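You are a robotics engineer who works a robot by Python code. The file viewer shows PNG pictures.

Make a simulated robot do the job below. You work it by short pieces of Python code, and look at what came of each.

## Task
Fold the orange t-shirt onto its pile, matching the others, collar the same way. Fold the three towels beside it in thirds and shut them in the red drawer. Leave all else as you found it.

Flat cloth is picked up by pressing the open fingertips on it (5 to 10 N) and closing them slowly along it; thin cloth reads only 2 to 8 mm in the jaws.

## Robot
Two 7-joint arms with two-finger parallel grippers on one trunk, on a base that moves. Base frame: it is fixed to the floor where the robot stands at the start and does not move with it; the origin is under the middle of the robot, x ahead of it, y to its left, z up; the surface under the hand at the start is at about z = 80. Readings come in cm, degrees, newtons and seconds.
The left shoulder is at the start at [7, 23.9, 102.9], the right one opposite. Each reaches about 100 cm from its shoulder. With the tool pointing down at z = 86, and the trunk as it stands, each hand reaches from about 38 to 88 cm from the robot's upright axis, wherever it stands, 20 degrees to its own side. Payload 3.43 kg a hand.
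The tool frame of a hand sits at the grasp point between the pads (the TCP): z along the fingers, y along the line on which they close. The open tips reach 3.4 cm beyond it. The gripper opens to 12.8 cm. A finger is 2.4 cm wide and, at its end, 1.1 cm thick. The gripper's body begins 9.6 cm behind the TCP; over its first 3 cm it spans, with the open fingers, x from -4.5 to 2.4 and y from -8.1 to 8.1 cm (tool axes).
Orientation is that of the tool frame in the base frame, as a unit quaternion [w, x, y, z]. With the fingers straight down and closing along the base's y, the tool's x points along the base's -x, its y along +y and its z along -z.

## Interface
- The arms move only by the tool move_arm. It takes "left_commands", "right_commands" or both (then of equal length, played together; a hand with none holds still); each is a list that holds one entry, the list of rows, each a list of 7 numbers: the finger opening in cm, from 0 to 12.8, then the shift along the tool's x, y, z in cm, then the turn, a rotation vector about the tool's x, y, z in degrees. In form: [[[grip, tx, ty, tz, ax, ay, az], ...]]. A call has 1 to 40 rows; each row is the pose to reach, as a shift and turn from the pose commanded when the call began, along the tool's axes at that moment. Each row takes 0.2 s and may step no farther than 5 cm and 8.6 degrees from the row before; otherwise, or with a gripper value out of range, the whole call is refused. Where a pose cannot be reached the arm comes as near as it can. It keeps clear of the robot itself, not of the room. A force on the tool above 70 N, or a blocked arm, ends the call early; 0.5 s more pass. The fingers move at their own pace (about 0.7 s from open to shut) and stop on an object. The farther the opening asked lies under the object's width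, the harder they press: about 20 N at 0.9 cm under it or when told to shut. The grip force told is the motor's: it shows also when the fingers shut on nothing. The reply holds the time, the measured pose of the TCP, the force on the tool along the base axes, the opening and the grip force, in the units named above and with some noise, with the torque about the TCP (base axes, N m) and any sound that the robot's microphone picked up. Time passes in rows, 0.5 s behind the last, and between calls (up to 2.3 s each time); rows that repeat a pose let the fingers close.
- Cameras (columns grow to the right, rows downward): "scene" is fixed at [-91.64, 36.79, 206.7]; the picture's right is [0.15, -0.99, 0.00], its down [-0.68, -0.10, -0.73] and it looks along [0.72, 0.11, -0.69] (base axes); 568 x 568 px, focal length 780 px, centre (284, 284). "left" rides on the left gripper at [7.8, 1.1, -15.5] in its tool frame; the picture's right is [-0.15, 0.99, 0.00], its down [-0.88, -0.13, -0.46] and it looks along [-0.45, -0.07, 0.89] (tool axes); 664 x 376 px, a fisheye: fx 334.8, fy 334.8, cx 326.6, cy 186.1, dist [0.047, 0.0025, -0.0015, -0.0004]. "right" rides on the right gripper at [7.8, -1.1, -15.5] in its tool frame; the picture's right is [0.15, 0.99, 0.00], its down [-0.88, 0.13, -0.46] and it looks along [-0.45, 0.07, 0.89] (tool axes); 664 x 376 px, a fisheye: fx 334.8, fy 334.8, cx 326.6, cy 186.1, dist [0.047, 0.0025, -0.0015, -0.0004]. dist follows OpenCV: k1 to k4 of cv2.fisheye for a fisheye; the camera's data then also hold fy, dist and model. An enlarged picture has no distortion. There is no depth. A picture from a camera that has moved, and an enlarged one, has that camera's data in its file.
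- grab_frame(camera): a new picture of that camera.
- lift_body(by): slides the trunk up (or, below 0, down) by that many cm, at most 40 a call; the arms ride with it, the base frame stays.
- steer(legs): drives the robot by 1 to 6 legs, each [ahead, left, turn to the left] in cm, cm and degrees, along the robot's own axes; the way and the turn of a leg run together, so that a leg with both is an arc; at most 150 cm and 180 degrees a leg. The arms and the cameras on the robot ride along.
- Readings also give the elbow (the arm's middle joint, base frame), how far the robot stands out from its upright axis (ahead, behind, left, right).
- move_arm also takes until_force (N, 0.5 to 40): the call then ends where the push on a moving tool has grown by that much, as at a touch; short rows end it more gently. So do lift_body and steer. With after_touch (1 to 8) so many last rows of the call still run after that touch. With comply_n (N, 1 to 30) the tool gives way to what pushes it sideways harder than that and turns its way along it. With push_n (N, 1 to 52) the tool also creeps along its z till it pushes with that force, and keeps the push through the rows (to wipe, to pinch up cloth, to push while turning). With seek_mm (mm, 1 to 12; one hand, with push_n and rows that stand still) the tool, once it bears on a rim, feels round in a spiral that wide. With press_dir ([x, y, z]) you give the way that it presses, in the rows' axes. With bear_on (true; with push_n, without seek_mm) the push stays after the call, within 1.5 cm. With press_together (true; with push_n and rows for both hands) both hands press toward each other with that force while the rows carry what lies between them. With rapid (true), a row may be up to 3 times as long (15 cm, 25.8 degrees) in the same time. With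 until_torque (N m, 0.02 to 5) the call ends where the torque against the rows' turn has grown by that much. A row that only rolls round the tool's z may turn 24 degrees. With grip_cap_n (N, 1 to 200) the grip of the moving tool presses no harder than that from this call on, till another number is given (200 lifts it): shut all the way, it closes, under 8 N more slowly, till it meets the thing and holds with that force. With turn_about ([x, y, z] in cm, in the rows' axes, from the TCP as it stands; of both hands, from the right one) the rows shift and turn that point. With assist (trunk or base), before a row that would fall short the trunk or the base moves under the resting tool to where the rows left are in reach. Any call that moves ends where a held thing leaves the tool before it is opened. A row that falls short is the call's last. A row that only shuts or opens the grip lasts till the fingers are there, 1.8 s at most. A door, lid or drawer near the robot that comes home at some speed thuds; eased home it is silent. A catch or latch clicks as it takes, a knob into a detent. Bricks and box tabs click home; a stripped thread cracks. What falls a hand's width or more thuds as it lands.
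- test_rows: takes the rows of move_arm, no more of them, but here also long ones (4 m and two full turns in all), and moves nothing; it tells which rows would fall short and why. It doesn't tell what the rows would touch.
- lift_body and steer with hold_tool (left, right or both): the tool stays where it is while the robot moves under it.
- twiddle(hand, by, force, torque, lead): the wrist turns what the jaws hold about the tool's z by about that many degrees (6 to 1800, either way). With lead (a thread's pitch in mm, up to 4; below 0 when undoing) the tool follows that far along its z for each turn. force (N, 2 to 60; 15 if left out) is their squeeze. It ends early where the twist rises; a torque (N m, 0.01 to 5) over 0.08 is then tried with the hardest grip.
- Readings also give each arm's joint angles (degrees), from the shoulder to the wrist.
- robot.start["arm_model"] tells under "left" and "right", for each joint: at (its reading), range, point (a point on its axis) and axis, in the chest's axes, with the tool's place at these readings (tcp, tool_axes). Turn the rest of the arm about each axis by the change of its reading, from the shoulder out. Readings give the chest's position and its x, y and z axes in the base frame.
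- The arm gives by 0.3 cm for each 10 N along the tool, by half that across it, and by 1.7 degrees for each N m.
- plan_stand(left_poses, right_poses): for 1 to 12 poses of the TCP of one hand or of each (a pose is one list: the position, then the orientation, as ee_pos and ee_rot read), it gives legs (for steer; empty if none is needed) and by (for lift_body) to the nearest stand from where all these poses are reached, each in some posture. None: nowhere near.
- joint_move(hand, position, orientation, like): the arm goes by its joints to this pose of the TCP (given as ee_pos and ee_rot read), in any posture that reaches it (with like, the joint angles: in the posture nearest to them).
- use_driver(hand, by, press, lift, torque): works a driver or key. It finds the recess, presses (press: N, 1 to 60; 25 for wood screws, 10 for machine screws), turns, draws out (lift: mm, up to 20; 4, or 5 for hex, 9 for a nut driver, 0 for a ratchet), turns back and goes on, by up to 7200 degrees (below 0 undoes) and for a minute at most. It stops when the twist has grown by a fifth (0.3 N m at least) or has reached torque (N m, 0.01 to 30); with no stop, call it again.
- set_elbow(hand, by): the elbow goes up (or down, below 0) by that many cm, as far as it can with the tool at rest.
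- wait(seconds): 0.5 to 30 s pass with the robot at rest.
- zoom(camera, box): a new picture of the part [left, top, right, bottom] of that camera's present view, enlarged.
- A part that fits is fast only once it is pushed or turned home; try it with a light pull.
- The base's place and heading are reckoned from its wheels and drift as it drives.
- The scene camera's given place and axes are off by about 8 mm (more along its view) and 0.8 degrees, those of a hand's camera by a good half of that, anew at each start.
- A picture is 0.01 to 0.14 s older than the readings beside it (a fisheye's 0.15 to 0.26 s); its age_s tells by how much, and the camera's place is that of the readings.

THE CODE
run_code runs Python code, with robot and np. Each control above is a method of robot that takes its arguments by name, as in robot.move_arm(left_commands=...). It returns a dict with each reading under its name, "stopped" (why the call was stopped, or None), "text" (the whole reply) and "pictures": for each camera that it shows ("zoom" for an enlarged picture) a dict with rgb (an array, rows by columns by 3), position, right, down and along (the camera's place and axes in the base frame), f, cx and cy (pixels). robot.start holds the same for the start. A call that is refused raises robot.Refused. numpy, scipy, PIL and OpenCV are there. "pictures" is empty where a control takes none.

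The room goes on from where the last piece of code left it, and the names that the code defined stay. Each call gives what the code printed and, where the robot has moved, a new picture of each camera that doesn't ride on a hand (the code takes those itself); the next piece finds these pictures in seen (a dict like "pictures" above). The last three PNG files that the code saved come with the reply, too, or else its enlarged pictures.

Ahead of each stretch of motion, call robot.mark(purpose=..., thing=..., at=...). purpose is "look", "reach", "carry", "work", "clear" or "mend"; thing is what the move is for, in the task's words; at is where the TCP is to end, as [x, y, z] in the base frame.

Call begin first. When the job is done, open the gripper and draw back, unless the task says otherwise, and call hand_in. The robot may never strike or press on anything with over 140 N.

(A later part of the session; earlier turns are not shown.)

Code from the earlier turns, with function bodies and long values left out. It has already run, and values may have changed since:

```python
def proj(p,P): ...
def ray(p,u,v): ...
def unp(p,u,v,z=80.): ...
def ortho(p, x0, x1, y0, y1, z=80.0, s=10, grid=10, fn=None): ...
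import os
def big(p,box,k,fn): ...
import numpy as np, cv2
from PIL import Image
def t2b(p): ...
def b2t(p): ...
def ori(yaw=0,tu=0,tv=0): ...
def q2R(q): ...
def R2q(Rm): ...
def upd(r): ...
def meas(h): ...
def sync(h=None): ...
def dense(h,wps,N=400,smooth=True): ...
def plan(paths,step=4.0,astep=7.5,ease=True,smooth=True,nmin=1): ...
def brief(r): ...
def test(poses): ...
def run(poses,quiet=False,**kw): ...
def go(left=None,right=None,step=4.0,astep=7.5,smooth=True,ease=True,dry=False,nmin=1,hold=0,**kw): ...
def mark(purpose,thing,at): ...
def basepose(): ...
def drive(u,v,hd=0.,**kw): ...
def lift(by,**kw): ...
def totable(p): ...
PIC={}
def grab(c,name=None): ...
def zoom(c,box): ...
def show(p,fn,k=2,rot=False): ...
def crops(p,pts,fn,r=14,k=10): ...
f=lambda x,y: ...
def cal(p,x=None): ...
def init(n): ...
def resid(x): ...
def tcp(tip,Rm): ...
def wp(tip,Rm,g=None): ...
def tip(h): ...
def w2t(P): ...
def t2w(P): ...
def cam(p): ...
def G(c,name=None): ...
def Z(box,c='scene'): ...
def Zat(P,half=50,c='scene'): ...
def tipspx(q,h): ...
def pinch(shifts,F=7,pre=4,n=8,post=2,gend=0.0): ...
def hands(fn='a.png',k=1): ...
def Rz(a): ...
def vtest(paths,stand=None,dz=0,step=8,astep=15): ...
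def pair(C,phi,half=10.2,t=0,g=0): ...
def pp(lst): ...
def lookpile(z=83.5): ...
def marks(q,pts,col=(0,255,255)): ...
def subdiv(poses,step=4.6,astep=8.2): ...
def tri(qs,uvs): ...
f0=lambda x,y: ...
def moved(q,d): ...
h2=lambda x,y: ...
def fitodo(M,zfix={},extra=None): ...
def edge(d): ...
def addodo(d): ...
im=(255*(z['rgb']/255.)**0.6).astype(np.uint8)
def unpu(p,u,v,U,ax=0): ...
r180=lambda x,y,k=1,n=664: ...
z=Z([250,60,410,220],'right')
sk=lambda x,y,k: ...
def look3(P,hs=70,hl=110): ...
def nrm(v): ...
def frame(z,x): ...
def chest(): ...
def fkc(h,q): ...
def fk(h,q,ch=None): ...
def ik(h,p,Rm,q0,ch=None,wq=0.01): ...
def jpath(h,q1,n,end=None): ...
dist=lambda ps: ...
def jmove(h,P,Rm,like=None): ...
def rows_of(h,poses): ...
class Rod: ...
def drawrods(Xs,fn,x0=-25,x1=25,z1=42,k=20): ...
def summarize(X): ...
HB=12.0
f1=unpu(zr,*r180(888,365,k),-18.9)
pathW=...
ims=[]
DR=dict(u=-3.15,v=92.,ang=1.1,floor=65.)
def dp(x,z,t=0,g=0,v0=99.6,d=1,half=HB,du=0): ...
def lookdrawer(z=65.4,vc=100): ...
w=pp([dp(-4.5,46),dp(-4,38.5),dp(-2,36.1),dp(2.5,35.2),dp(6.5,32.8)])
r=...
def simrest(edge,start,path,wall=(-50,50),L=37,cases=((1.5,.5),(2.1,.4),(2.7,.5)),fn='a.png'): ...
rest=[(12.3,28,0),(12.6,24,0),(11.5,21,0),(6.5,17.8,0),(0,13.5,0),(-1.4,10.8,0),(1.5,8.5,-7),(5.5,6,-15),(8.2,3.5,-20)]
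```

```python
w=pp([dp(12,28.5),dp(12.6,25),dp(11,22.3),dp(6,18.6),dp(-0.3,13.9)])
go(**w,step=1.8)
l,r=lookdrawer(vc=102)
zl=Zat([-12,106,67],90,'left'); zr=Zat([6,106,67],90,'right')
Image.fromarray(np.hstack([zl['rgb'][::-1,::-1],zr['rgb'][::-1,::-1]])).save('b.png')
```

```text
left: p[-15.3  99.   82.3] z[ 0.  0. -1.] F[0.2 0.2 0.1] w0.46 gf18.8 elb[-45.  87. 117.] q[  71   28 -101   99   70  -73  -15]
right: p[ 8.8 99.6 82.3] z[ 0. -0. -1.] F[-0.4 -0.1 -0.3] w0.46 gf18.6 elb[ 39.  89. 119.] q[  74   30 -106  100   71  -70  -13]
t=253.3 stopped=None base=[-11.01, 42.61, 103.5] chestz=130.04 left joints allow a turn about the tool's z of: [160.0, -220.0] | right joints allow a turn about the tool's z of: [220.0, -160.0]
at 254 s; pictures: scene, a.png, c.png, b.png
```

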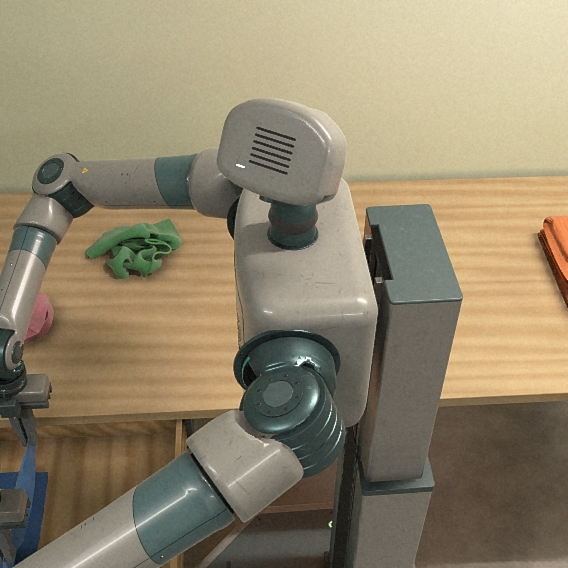

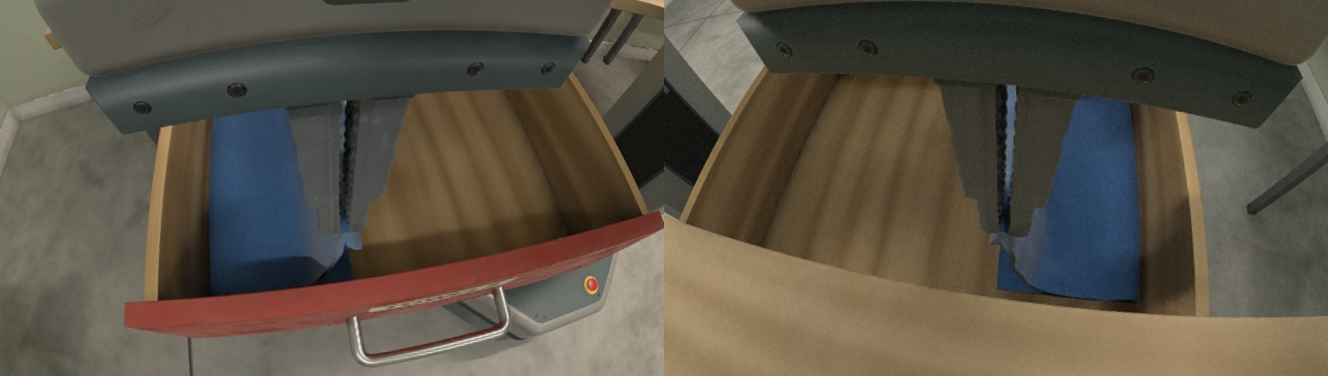

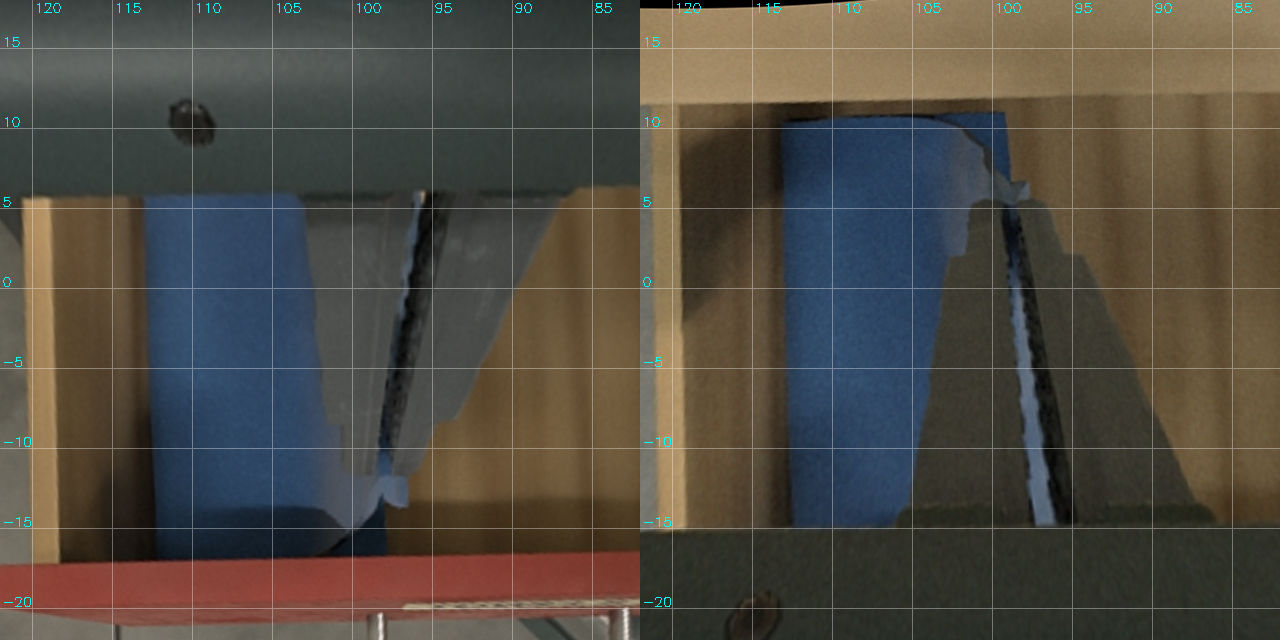

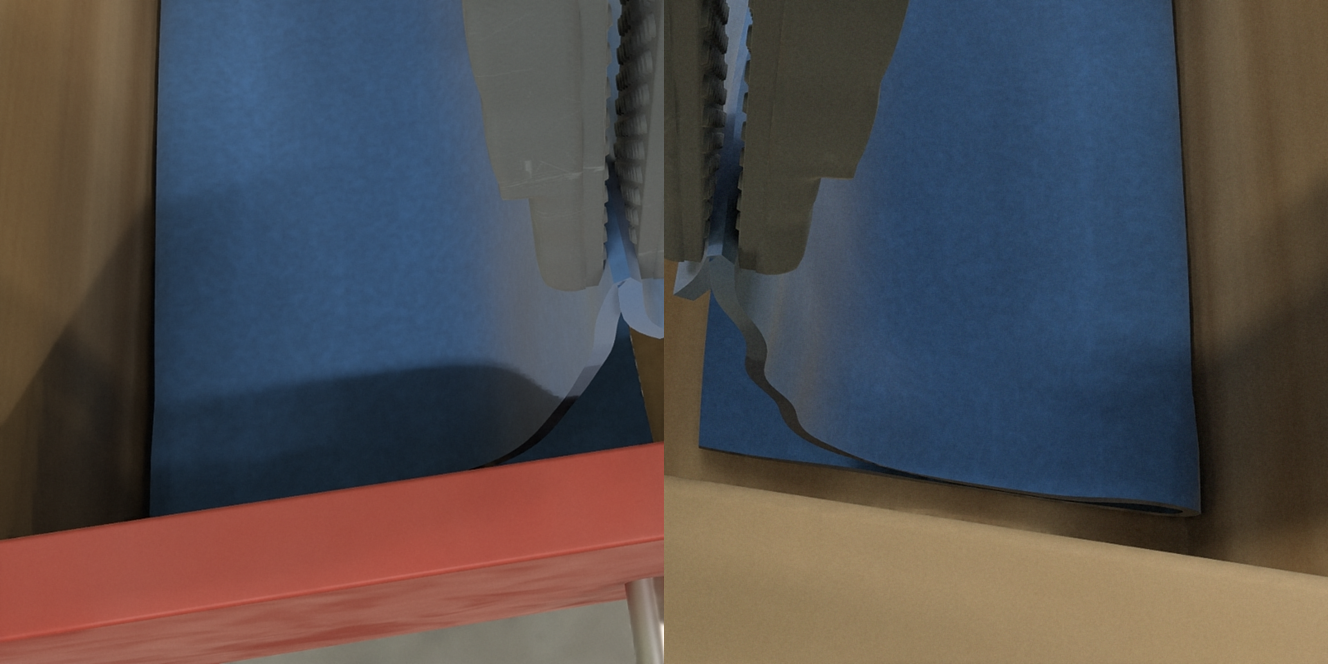

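```python
w=pp([dp(-1.2,11),dp(1.5,8.7,-2),dp(5.5,6.2,-4),dp(8.4,3.6,-5)])
go(**w,step=1.6)
l,r=lookdrawer(z=66,vc=103)
zl=Zat([-12,106,67],90,'left'); zr=Zat([6,106,67],90,'right')
Image.fromarray(np.hstack([zl['rgb'][::-1,::-1],zr['rgb'][::-1,::-1]])).save('b.png')
```

```text
left: p[-15.5 108.   72. ] z[-0.   -0.09 -1.  ] F[ 0.3 -0.3  0.4] w0.46 gf18.5 elb[-36.  88. 111.] q[ 64  15 -99  60  78 -68 -42]
right: p[  8.6 108.6  71.9] z[ 0.   -0.08 -1.  ] F[ 0.2 -0.5  0.4] w0.46 gf18.1 elb[ 30.  90. 112.] q[  66   18 -104   63   81  -64  -40]
t=256.8 stopped=None base=[-11.01, 42.6, 103.5] chestz=130.06 left joints allow a turn about the tool's z of: [130.0, -220.0] | right joints allow a turn about the tool's z of: [210.0, -130.0]
at 257 s; pictures: scene, a.png, c.png, b.png
```

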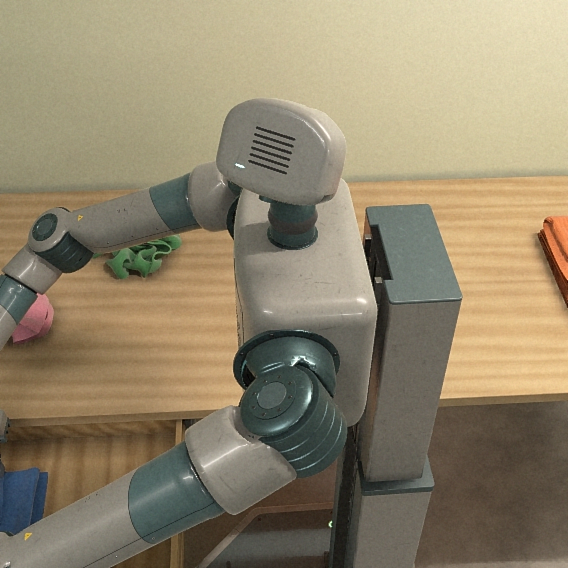

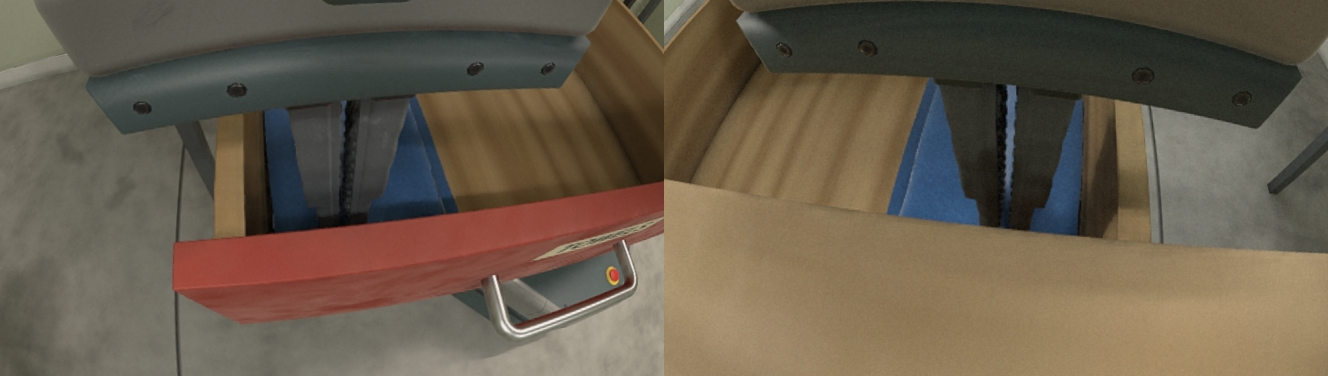

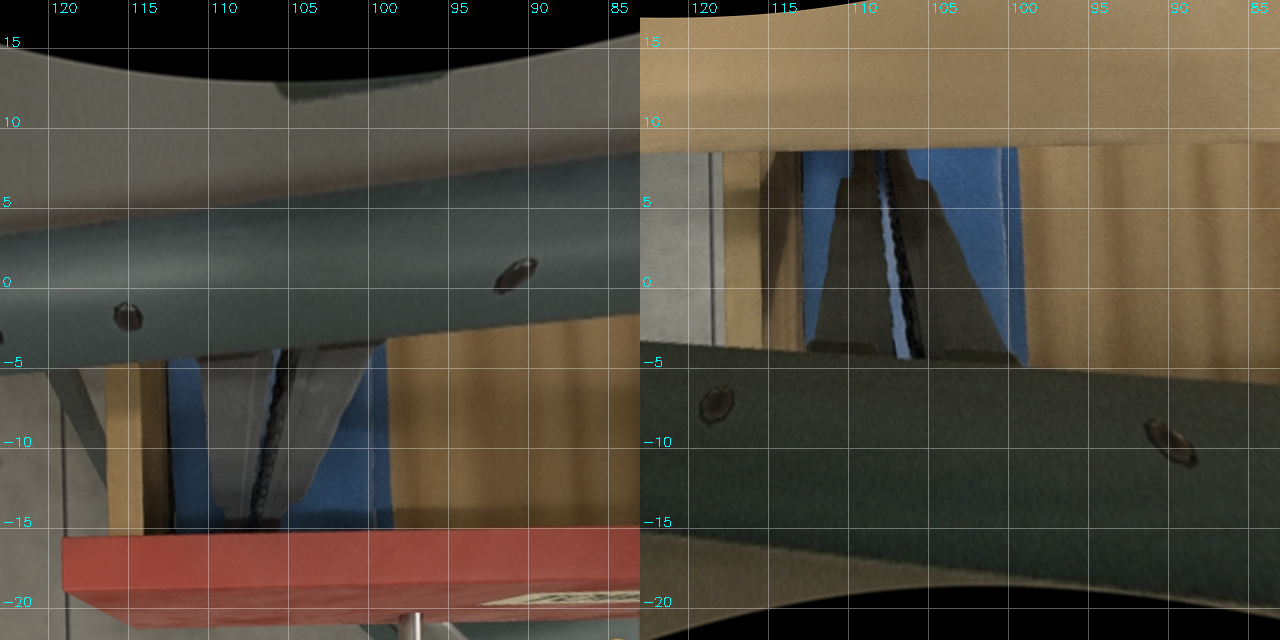

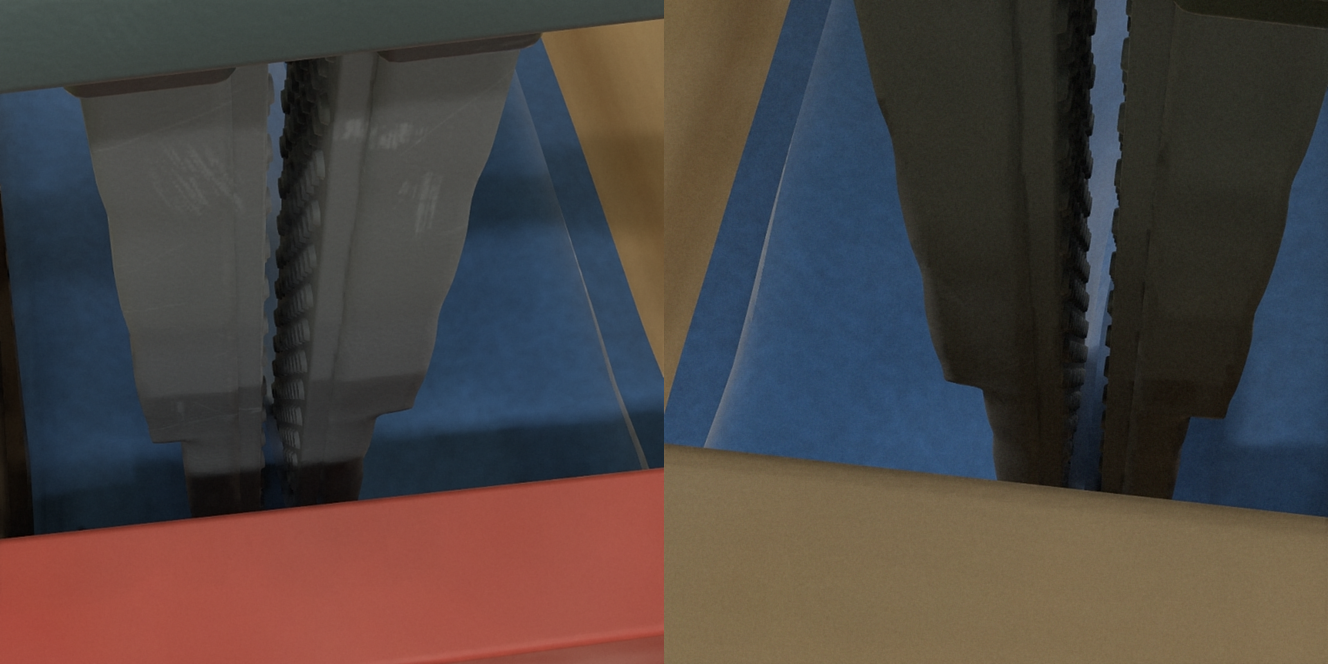

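```python
mark('clear','blue towel',[-3.4,103,98])
w=pp([dp(8.2,3.7,-5,1.3),dp(8.0,3.9,-5,2.6),dp(8.0,4.0,-5,2.6),dp(8.0,5.5,-5,2.6),dp(7.8,8.5,-4,2.6),dp(7.3,12.5,-3,2.6),dp(6.3,16.5,-2,4),dp(5,20.5,-1,6),dp(3.8,24.5,0,8),dp(3,27.5,0,9),dp(2.6,29,0,9)])
run(w)
l,r=lookdrawer(z=66.3,vc=103)
zl=Zat([-8,106,67],110,'left'); zr=Zat([2,106,67],110,'right')
Image.fromarray(np.hstack([zl['rgb'][::-1,::-1],zr['rgb'][::-1,::-1]])).save('b.png')
```

```text
left: p[-15.4 102.   97.4] z[-0. -0. -1.] F[0.4 0.2 0. ] w8.99 gf0.1 elb[-46.  88. 126.] q[ 84  30 -95 103  83 -83 -17]
right: p[  8.6 102.5  97.4] z[ 0. -0. -1.] F[-0.1 -0.5 -0.6] w8.95 gf0.1 elb[ 40.  91. 128.] q[  87   32 -100  104   84  -80  -15]
t=259.6 stopped=None base=[-11.01, 42.6, 103.5] chestz=130.07 left joints allow a turn about the tool's z of: [150.0, -190.0] | right joints allow a turn about the tool's z of: [190.0, -150.0]
at 260 s; pictures: scene, a.png, c.png, b.png
```

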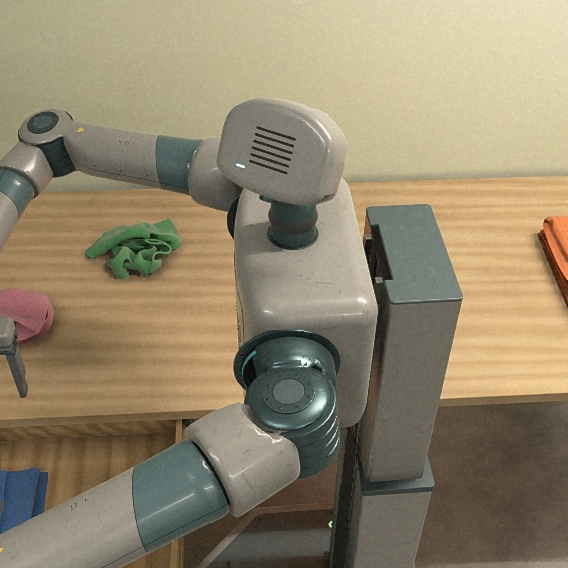

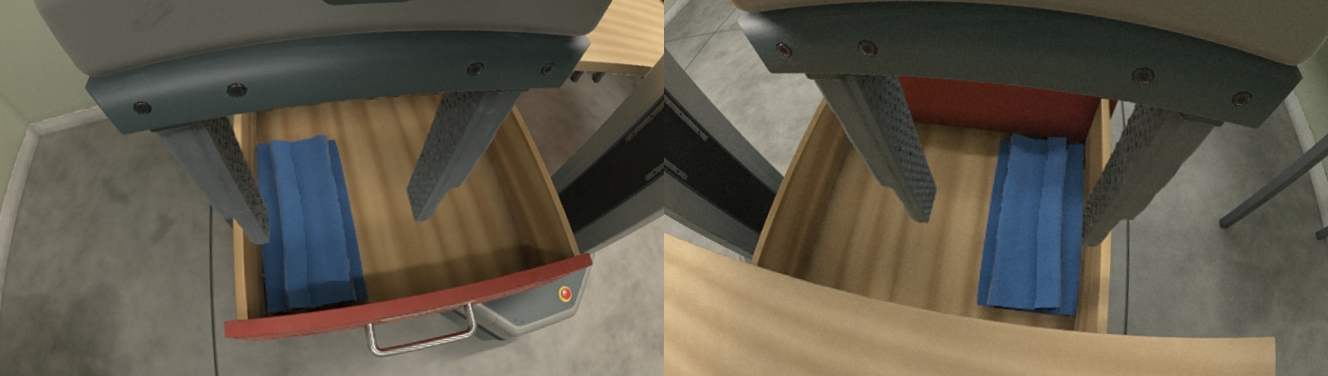

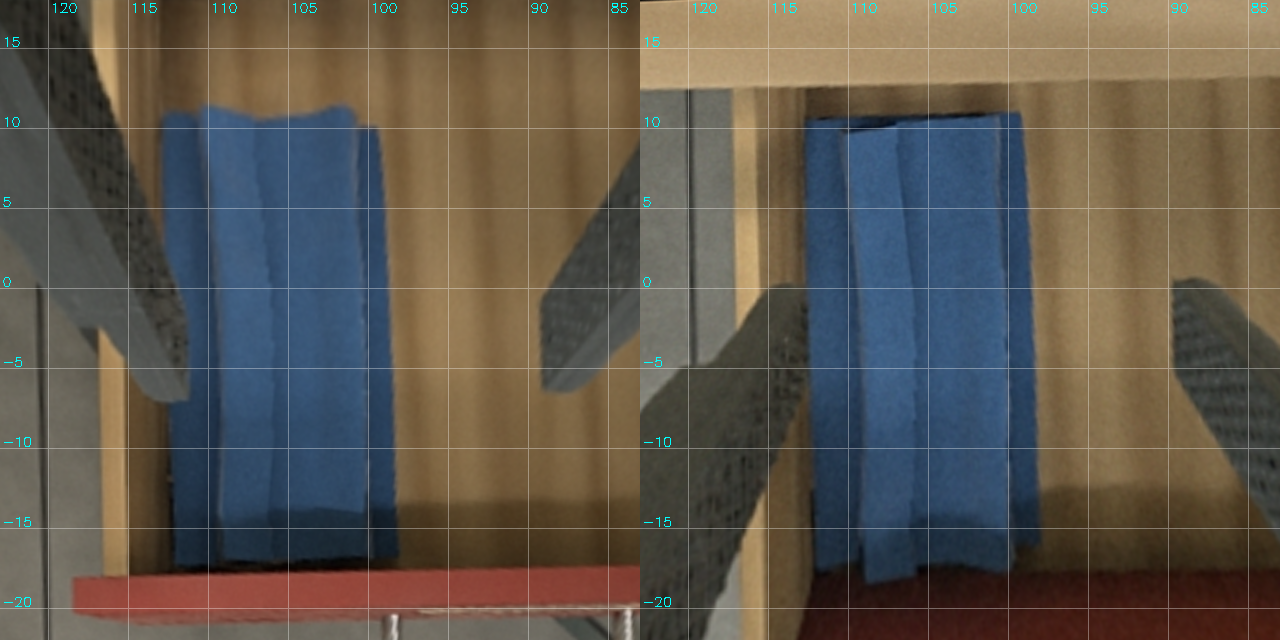

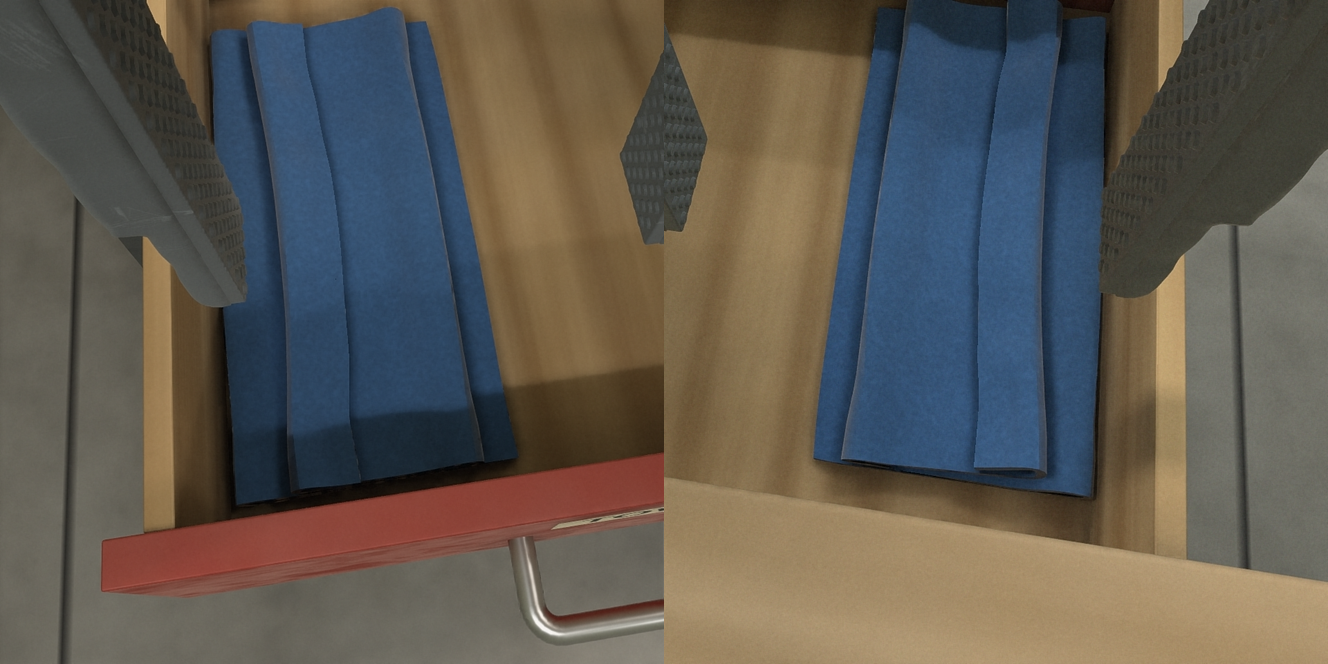

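```python
for n,a,b in(('lip edge, table end',(303,26),(975,468)),('lip fold, table end',(250,26),(1046,470)),('fold2, table end',(399,10),(842,459)),('fold1, table end',(212,33),(1093,496)),('bottom edge, table end',(427,22),(814,459)),('bottom edge front end',(517,459),(878,9)),('fold1 front',(237,503),(1106,17))):
    print(n,tri([zl,zr],[f0(*a),f1(*b)]))
z=Zat([10,106,66.5],40,'right'); im=(255*(z['rgb']/255.)**0.6).astype(np.uint8); Image.fromarray(im[::-1,::-1]).resize((1000,1000)).save('a.png')
z=Z([0,450,100,550]); im=(255*(z['rgb']/255.)**0.7).astype(np.uint8); Image.fromarray(im).save('b.png')
```

```text
Traceback (most recent call last):
  File "code87", line 3, in <module>
    print(n,tri([zl,zr],[f0(*a),f1(*b)]))
                                ~~^^^^
TypeError: 'numpy.ndarray' object is not callable
at 260 s; pictures: none, as the robot has not moved
```

```python
def FL(x,y): return (663-x,663-y)
def FR(x,y): return (663-(x-664),663-y)
for n,a,b in(('lip edge, table end',(303,26),(975,468)),('lip fold, table end',(250,26),(1046,470)),('fold2, table end',(399,10),(842,459)),('fold1, table end',(212,33),(1093,496)),('bottom edge, table end',(427,22),(814,459)),('bottom edge front end',(517,459),(878,9)),('fold1 front',(237,503),(1106,17))):
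    print(n,tri([zl,zr],[FL(*a),FR(*b)]))
z=Zat([10,106,66.5],40,'right'); im=(255*(z['rgb']/255.)**0.6).astype(np.uint8); Image.fromarray(im[::-1,::-1]).resize((1000,1000)).save('a.png')
z=Z([0,450,100,550]); im=(255*(z['rgb']/255.)**0.7).astype(np.uint8); Image.fromarray(im).save('b.png')
```

```text
lip edge, table end (array([ 10.15876376, 107.01005958,  67.11285752]), np.float64(0.09196822562908233))
lip fold, table end (array([  9.83912632, 110.16885249,  68.10528527]), np.float64(0.04384871889746679))
fold2, table end (array([ 10.77696393, 100.80178822,  66.93067782]), np.float64(0.24568472124005006))
fold1, table end (array([ 10.46380311, 112.67082142,  66.93573824]), np.float64(0.08181726563087408))
bottom edge, table end (array([10.80812472, 99.17157901, 65.28845652]), np.float64(0.10522424657428174))
bottom edge front end (array([-16.67982511,  97.86493553,  65.28220861]), np.float64(0.18390307902388212))
fold1 front (array([-17.23382552, 111.8669659 ,  66.91351513]), np.float64(0.07558878647874717))
at 260 s; pictures: a.png, b.png
```

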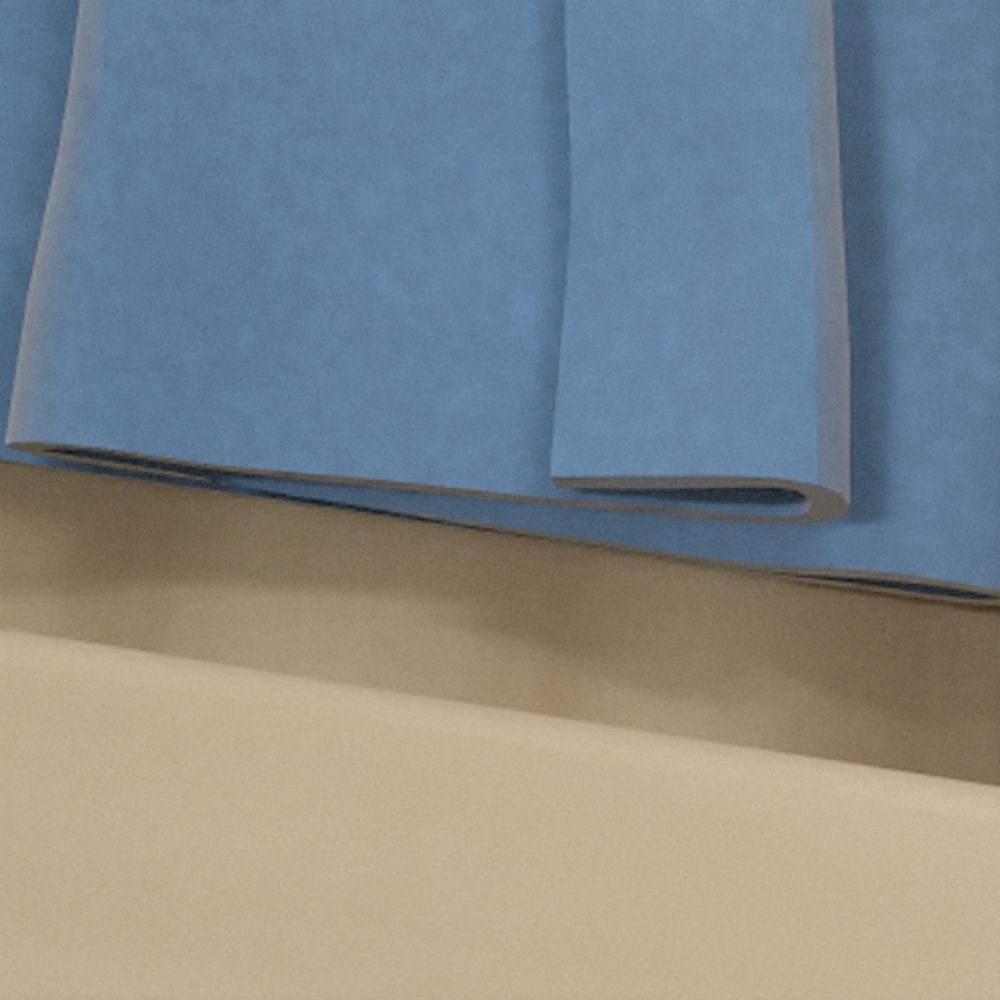

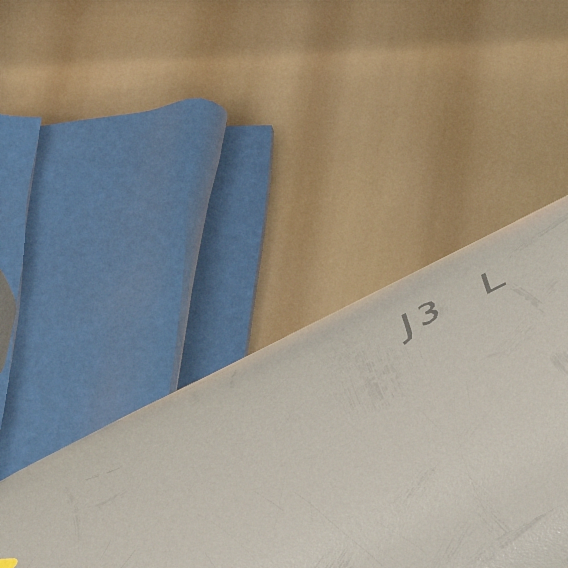

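```python
def lead(v,z,t,g=12.8,u=-3.4,d=1):
    """pose whose leading lower finger edge is at v,z; closing along u; t: lean along the stroke"""
    Rm=Rz(DR['ang'])@ori(90,0,t*d); e=np.array([u,v,z]); return wp(e+d*1.2*Rm[:,0],Rm,g)
Lw=[wp([-9,103,88],ori(45,0,-3),12.8),lead(105.6,75,-8),lead(105.6,68.2,-8)]
Rw=[wp([24,96,101],ori(150),12.8),wp([43,87,104],ori(110),12.8),wp([52,83,104],ori(90),12.8)]
r=go(left=Lw,right=Rw,dry=True)
if 'every row' in r['text']:
    mark('mend','blue towel: turn the lip flat',Lw[-1][0])
    go(left=Lw,right=Rw)
    l,r=hands(); PIC['t2R']=r
    zl=Z([160,20,500,360],'left'); show(zl,'b.png',1.5,True)
```

```text
16 rows: every row is in reach
left: p[ -3.5 104.9  71.7] z[ 0.   -0.14 -0.99] F[ 0.7 -0.4  0.5] w12.58 gf0.1 elb[-27.  88. 109.] q[ 61   3 -96  54  76 -72  53]
right: p[ 52.1  83.  107.4] z[ 0.  0. -1.] F[-0.8  0.5  0.2] w12.58 gf0.0 elb[ 64.  51. 130.] q[ 96  97 -94 123  90 -92  27]
t=264.1 stopped=None base=[-11.01, 42.6, 103.5] chestz=130.11 left joints allow a turn about the tool's z of: [220.0, -120.0] | right joints allow a turn about the tool's z of: [140.0, -200.0]
at 264 s; pictures: scene, a.png, b.png
```

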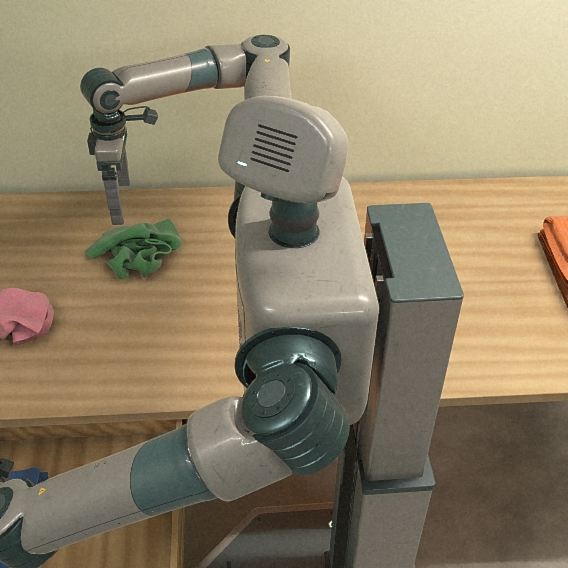

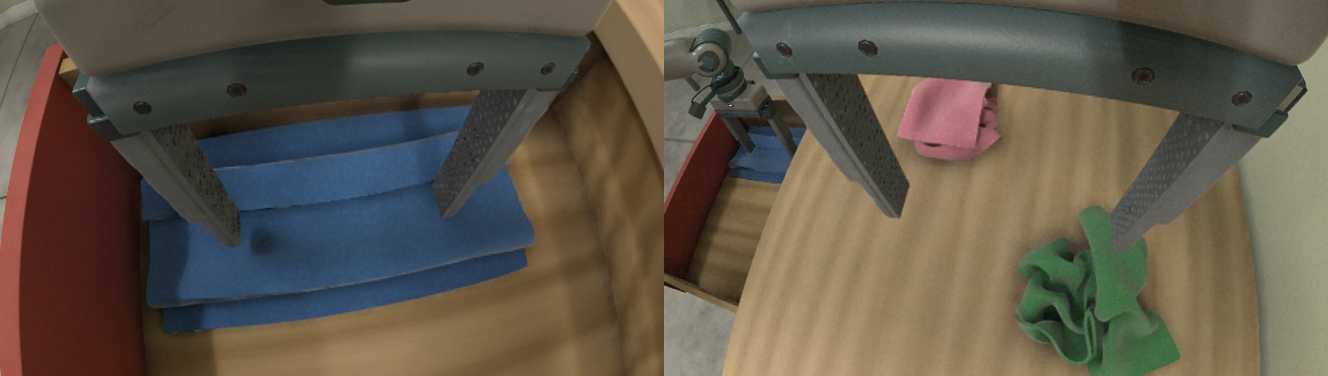

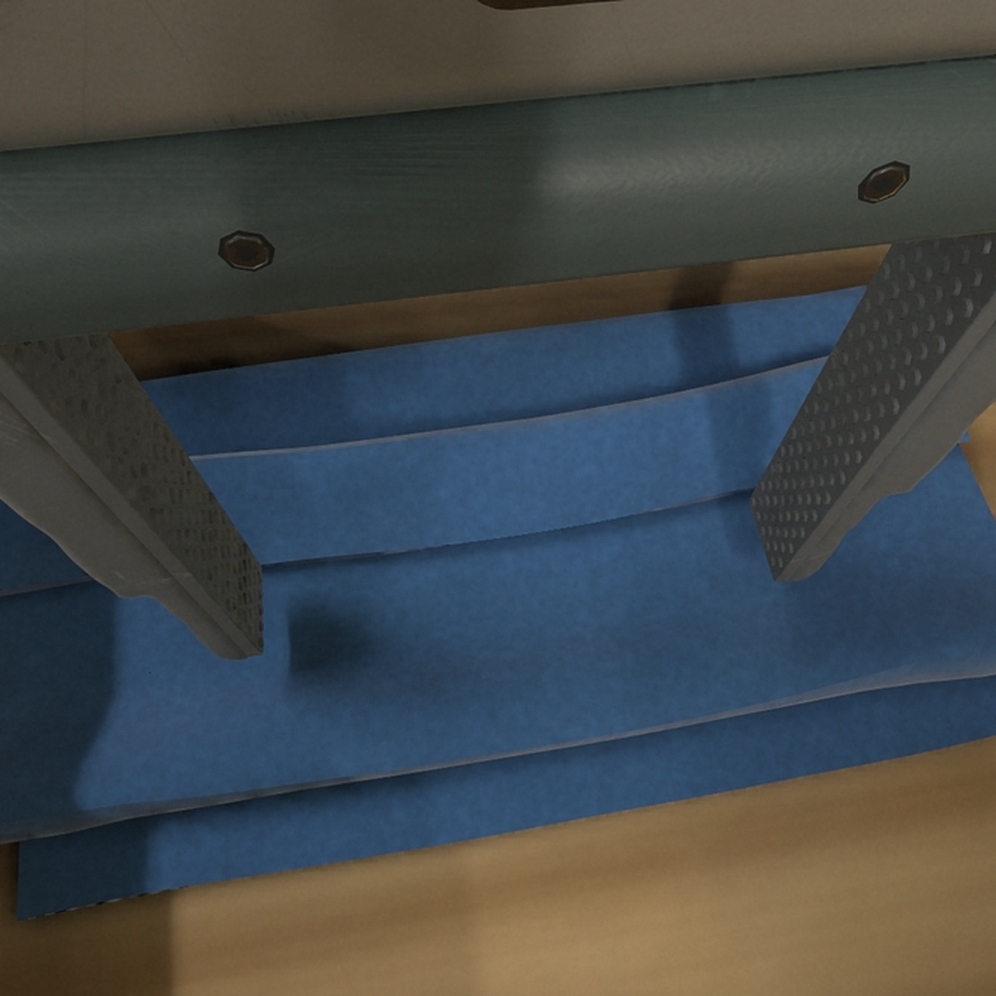

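```python
import inspect, time
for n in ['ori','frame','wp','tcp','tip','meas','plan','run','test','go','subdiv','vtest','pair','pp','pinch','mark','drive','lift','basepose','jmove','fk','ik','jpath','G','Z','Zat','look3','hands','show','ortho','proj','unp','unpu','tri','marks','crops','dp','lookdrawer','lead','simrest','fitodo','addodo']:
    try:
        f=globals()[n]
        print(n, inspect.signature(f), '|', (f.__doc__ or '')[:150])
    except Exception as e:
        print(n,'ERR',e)
print(tip('left'), tip('right'))
p=G('left'); show(p,'a.png',2)
```

```text
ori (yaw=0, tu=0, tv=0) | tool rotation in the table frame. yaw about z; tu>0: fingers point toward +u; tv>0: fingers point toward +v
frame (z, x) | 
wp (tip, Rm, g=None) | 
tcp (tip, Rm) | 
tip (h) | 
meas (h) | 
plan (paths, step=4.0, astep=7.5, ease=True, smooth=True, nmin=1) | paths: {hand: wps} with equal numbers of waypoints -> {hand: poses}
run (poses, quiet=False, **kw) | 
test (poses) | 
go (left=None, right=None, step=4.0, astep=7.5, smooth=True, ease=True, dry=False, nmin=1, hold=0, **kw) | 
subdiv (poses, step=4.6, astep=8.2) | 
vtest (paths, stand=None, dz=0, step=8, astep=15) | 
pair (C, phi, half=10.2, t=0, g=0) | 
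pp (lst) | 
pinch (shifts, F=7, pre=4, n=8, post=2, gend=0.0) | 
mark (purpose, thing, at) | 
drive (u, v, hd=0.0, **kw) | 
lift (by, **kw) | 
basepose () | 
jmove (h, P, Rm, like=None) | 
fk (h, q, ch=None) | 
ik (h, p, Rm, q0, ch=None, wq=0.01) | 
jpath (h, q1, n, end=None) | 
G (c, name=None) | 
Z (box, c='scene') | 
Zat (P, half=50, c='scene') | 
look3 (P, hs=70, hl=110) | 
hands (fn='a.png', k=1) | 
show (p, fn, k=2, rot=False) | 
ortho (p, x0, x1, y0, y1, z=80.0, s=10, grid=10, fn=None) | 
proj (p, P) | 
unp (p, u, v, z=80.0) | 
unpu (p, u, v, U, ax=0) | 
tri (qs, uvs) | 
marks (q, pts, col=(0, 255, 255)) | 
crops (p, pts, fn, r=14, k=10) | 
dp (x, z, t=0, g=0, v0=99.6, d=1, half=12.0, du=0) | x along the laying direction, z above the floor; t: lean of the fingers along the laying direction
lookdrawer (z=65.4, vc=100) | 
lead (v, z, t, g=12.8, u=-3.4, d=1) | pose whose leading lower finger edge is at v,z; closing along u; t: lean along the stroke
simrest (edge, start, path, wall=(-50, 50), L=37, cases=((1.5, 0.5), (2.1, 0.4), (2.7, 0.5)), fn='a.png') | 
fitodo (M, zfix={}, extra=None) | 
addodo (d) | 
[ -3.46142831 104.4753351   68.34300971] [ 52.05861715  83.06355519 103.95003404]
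at 264 s; pictures: a.png
```

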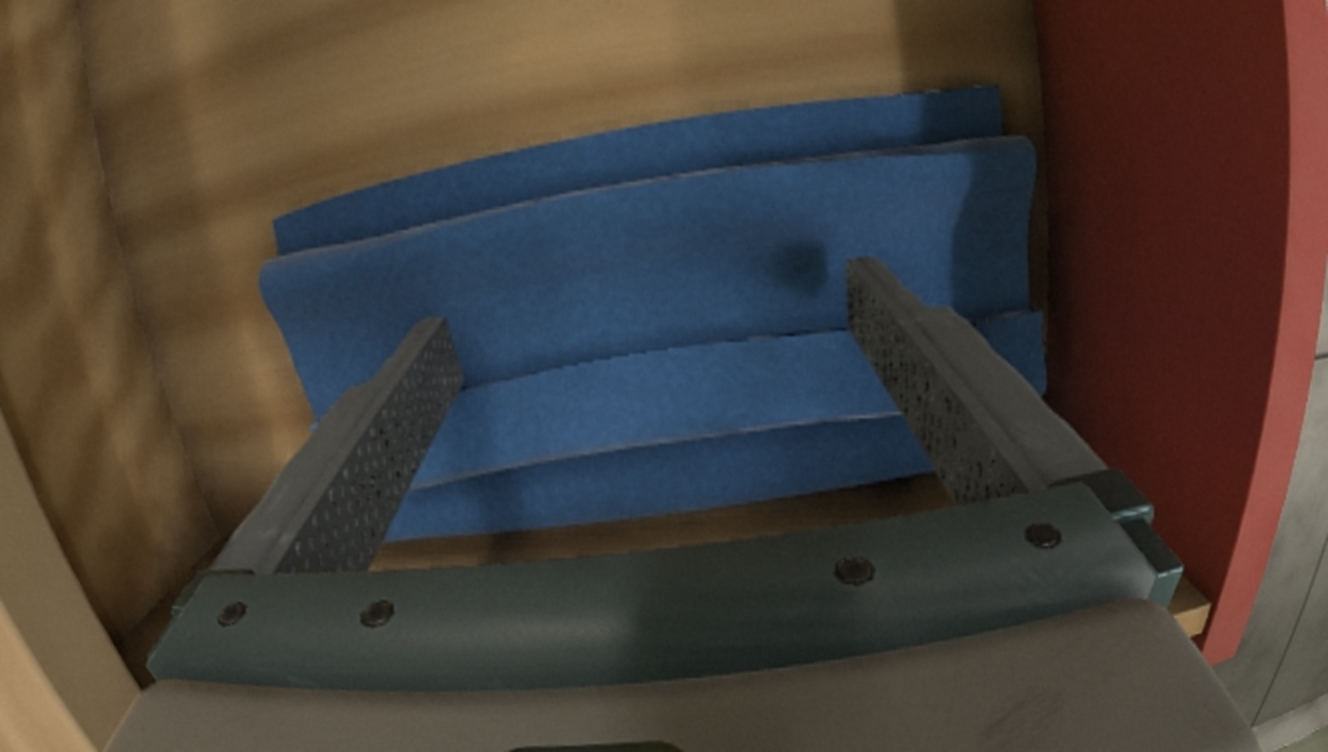

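```python
W=[lead(105.7,66.7,-8),lead(107,66.9,-6),lead(108.5,67.4,-3),lead(110,67.8,0),lead(111.5,68.0,0),lead(112.2,68.0,0)]
print(W[-1])
mark('mend','blue towel',W[-1][0])
r=go(left=W,step=0.7,astep=3)
print(tip('left'))
p=G('left'); show(p,'a.png',2)
```

```text
(array([ -3.37696307, 111.00022115,  71.4       ]), array([[ 0.01919744, -0.99981571,  0.        ],
       [-0.99981571, -0.01919744,  0.        ],
       [ 0.        ,  0.        , -1.        ]]), 12.8)
left: p[ -3.4 111.1  71.4] z[ 0.   -0.01 -1.  ] F[ 0.3 -0.5  0.1] w12.58 gf0.0 elb[-24.  88. 110.] q[ 62  -1 -96  43  74 -66  48]
right: p[ 52.   83.1 107.4] z[ 0.  0. -1.] F[-0.6  0.7 -0.1] w12.58 gf0.1 elb[ 64.  51. 130.] q[ 96  97 -94 123  90 -92  27]
t=266.8 stopped=None base=[-11.01, 42.6, 103.5] chestz=130.02 left joints allow a turn about the tool's z of: [220.0, -130.0]
[ -3.44021451 111.03689775  67.98006798]
at 267 s; pictures: scene, a.png
```

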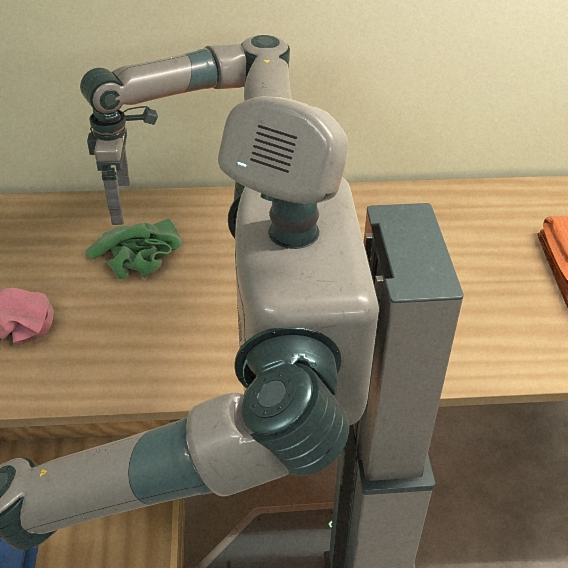

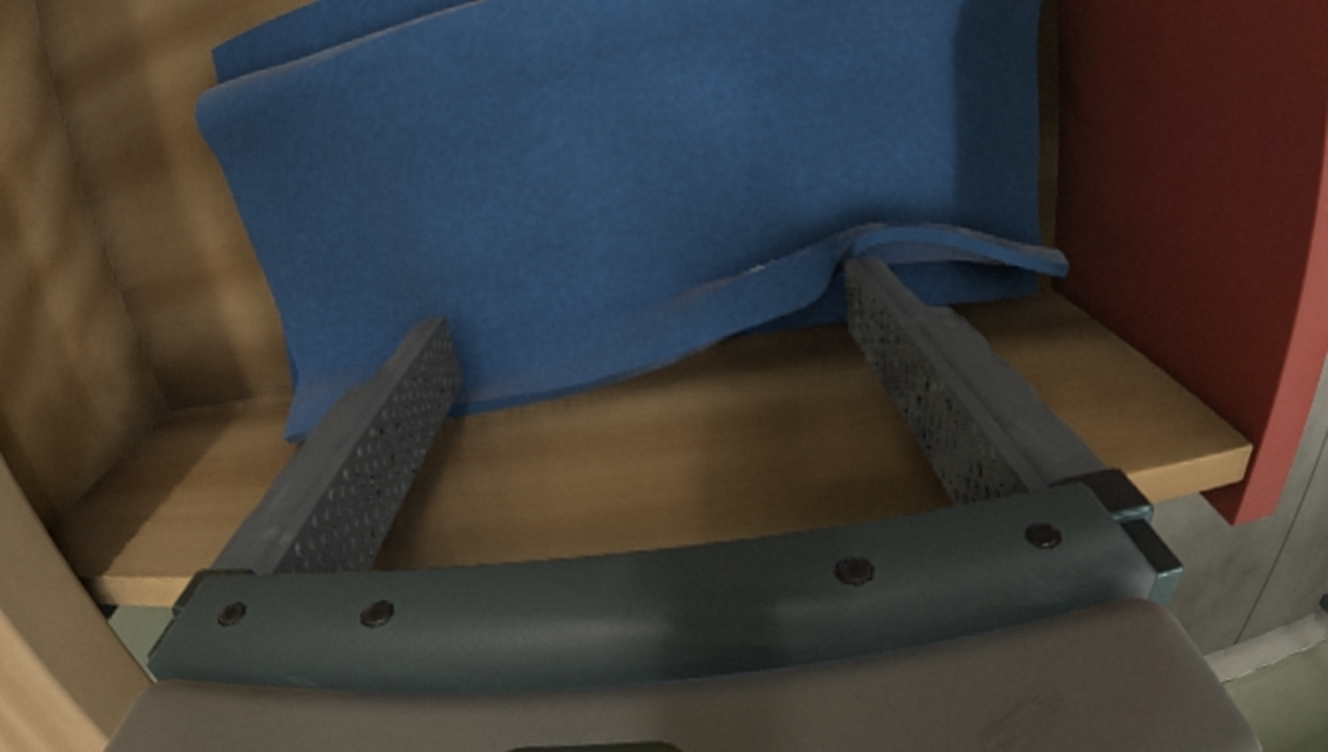

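```python
W=[lead(112.2,71.0,0),lead(111,80,0)]
mark('clear','blue towel',W[-1][0])
r=go(left=W,step=2.5,astep=3)
p=G('left'); show(p,'a.png',2)
```

```text
left: p[ -3.4 109.9  83.4] z[-0.  0. -1.] F[ 0.2 -0.   0. ] w12.58 gf0.2 elb[-30.  91. 116.] q[ 71   8 -95  67  75 -76  61]
right: p[ 52.   83.1 107.4] z[ 0.  0. -1.] F[-0.9  0.6  0. ] w12.58 gf0.2 elb[ 64.  51. 129.] q[ 98  97 -95 123  90 -93  27]
t=268.5 stopped=None base=[-11.01, 42.6, 103.5] chestz=129.93 left joints allow a turn about the tool's z of: [230.0, -110.0]
at 269 s; pictures: scene, a.png
```

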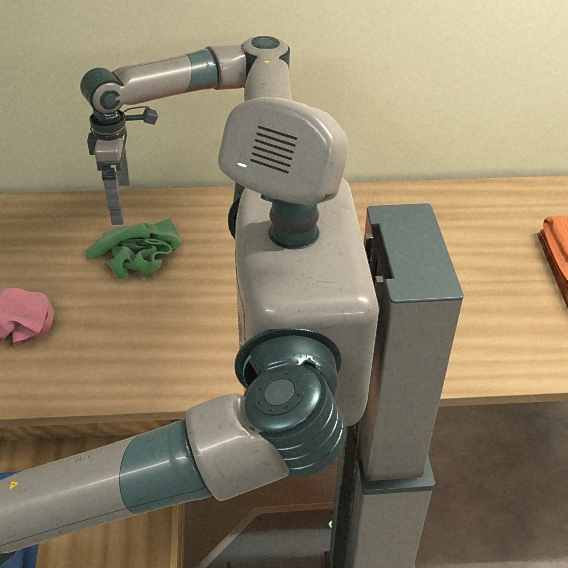

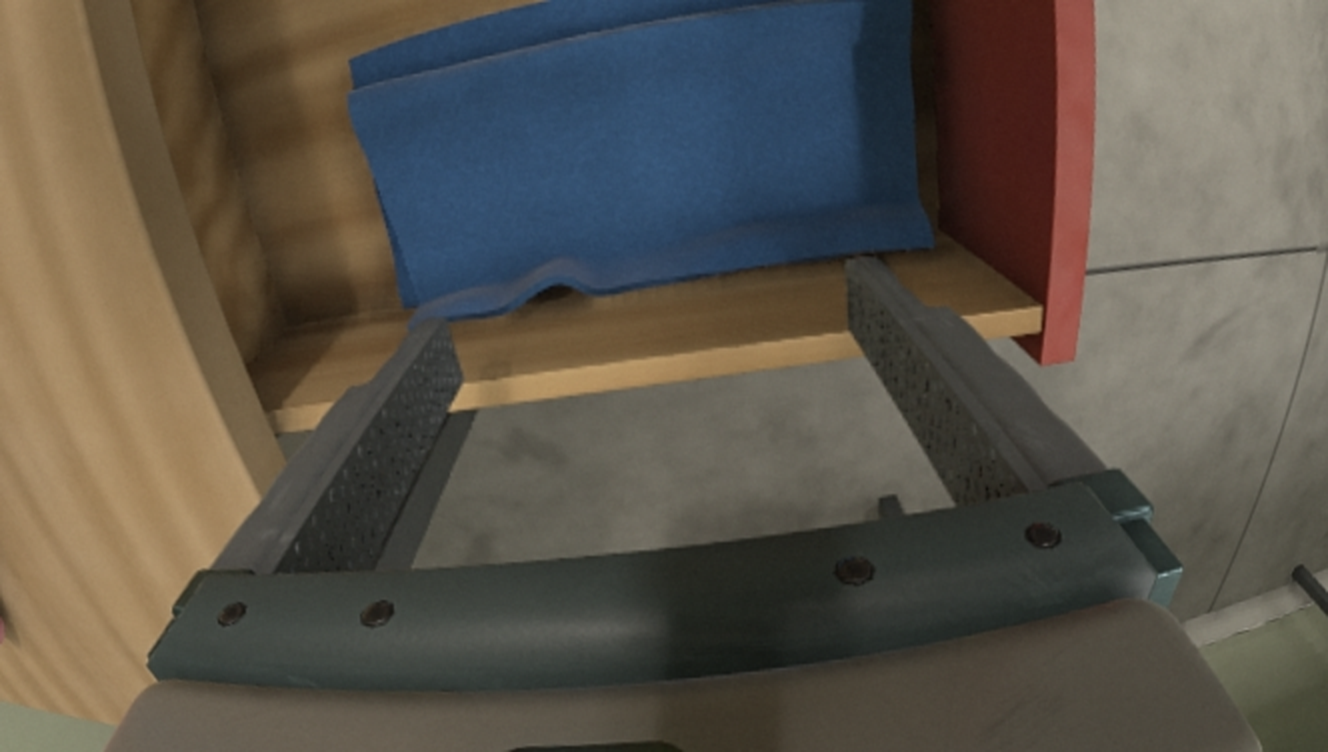

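```python
z=Z([150,0,490,200],'left'); show(z,'a.png',1)
PIC['lipL']=z
p=G('right'); PIC['t2R']=p; show(p,'b.png',2)
zz=Z([75,190,195,310]); PIC['t2S']=zz; show(zz,'c.png',1)
print(z['rgb'].shape, zz['rgb'].shape)
```

```text
(664, 664, 3) (568, 568, 3)
at 269 s; pictures: a.png, b.png, c.png
```

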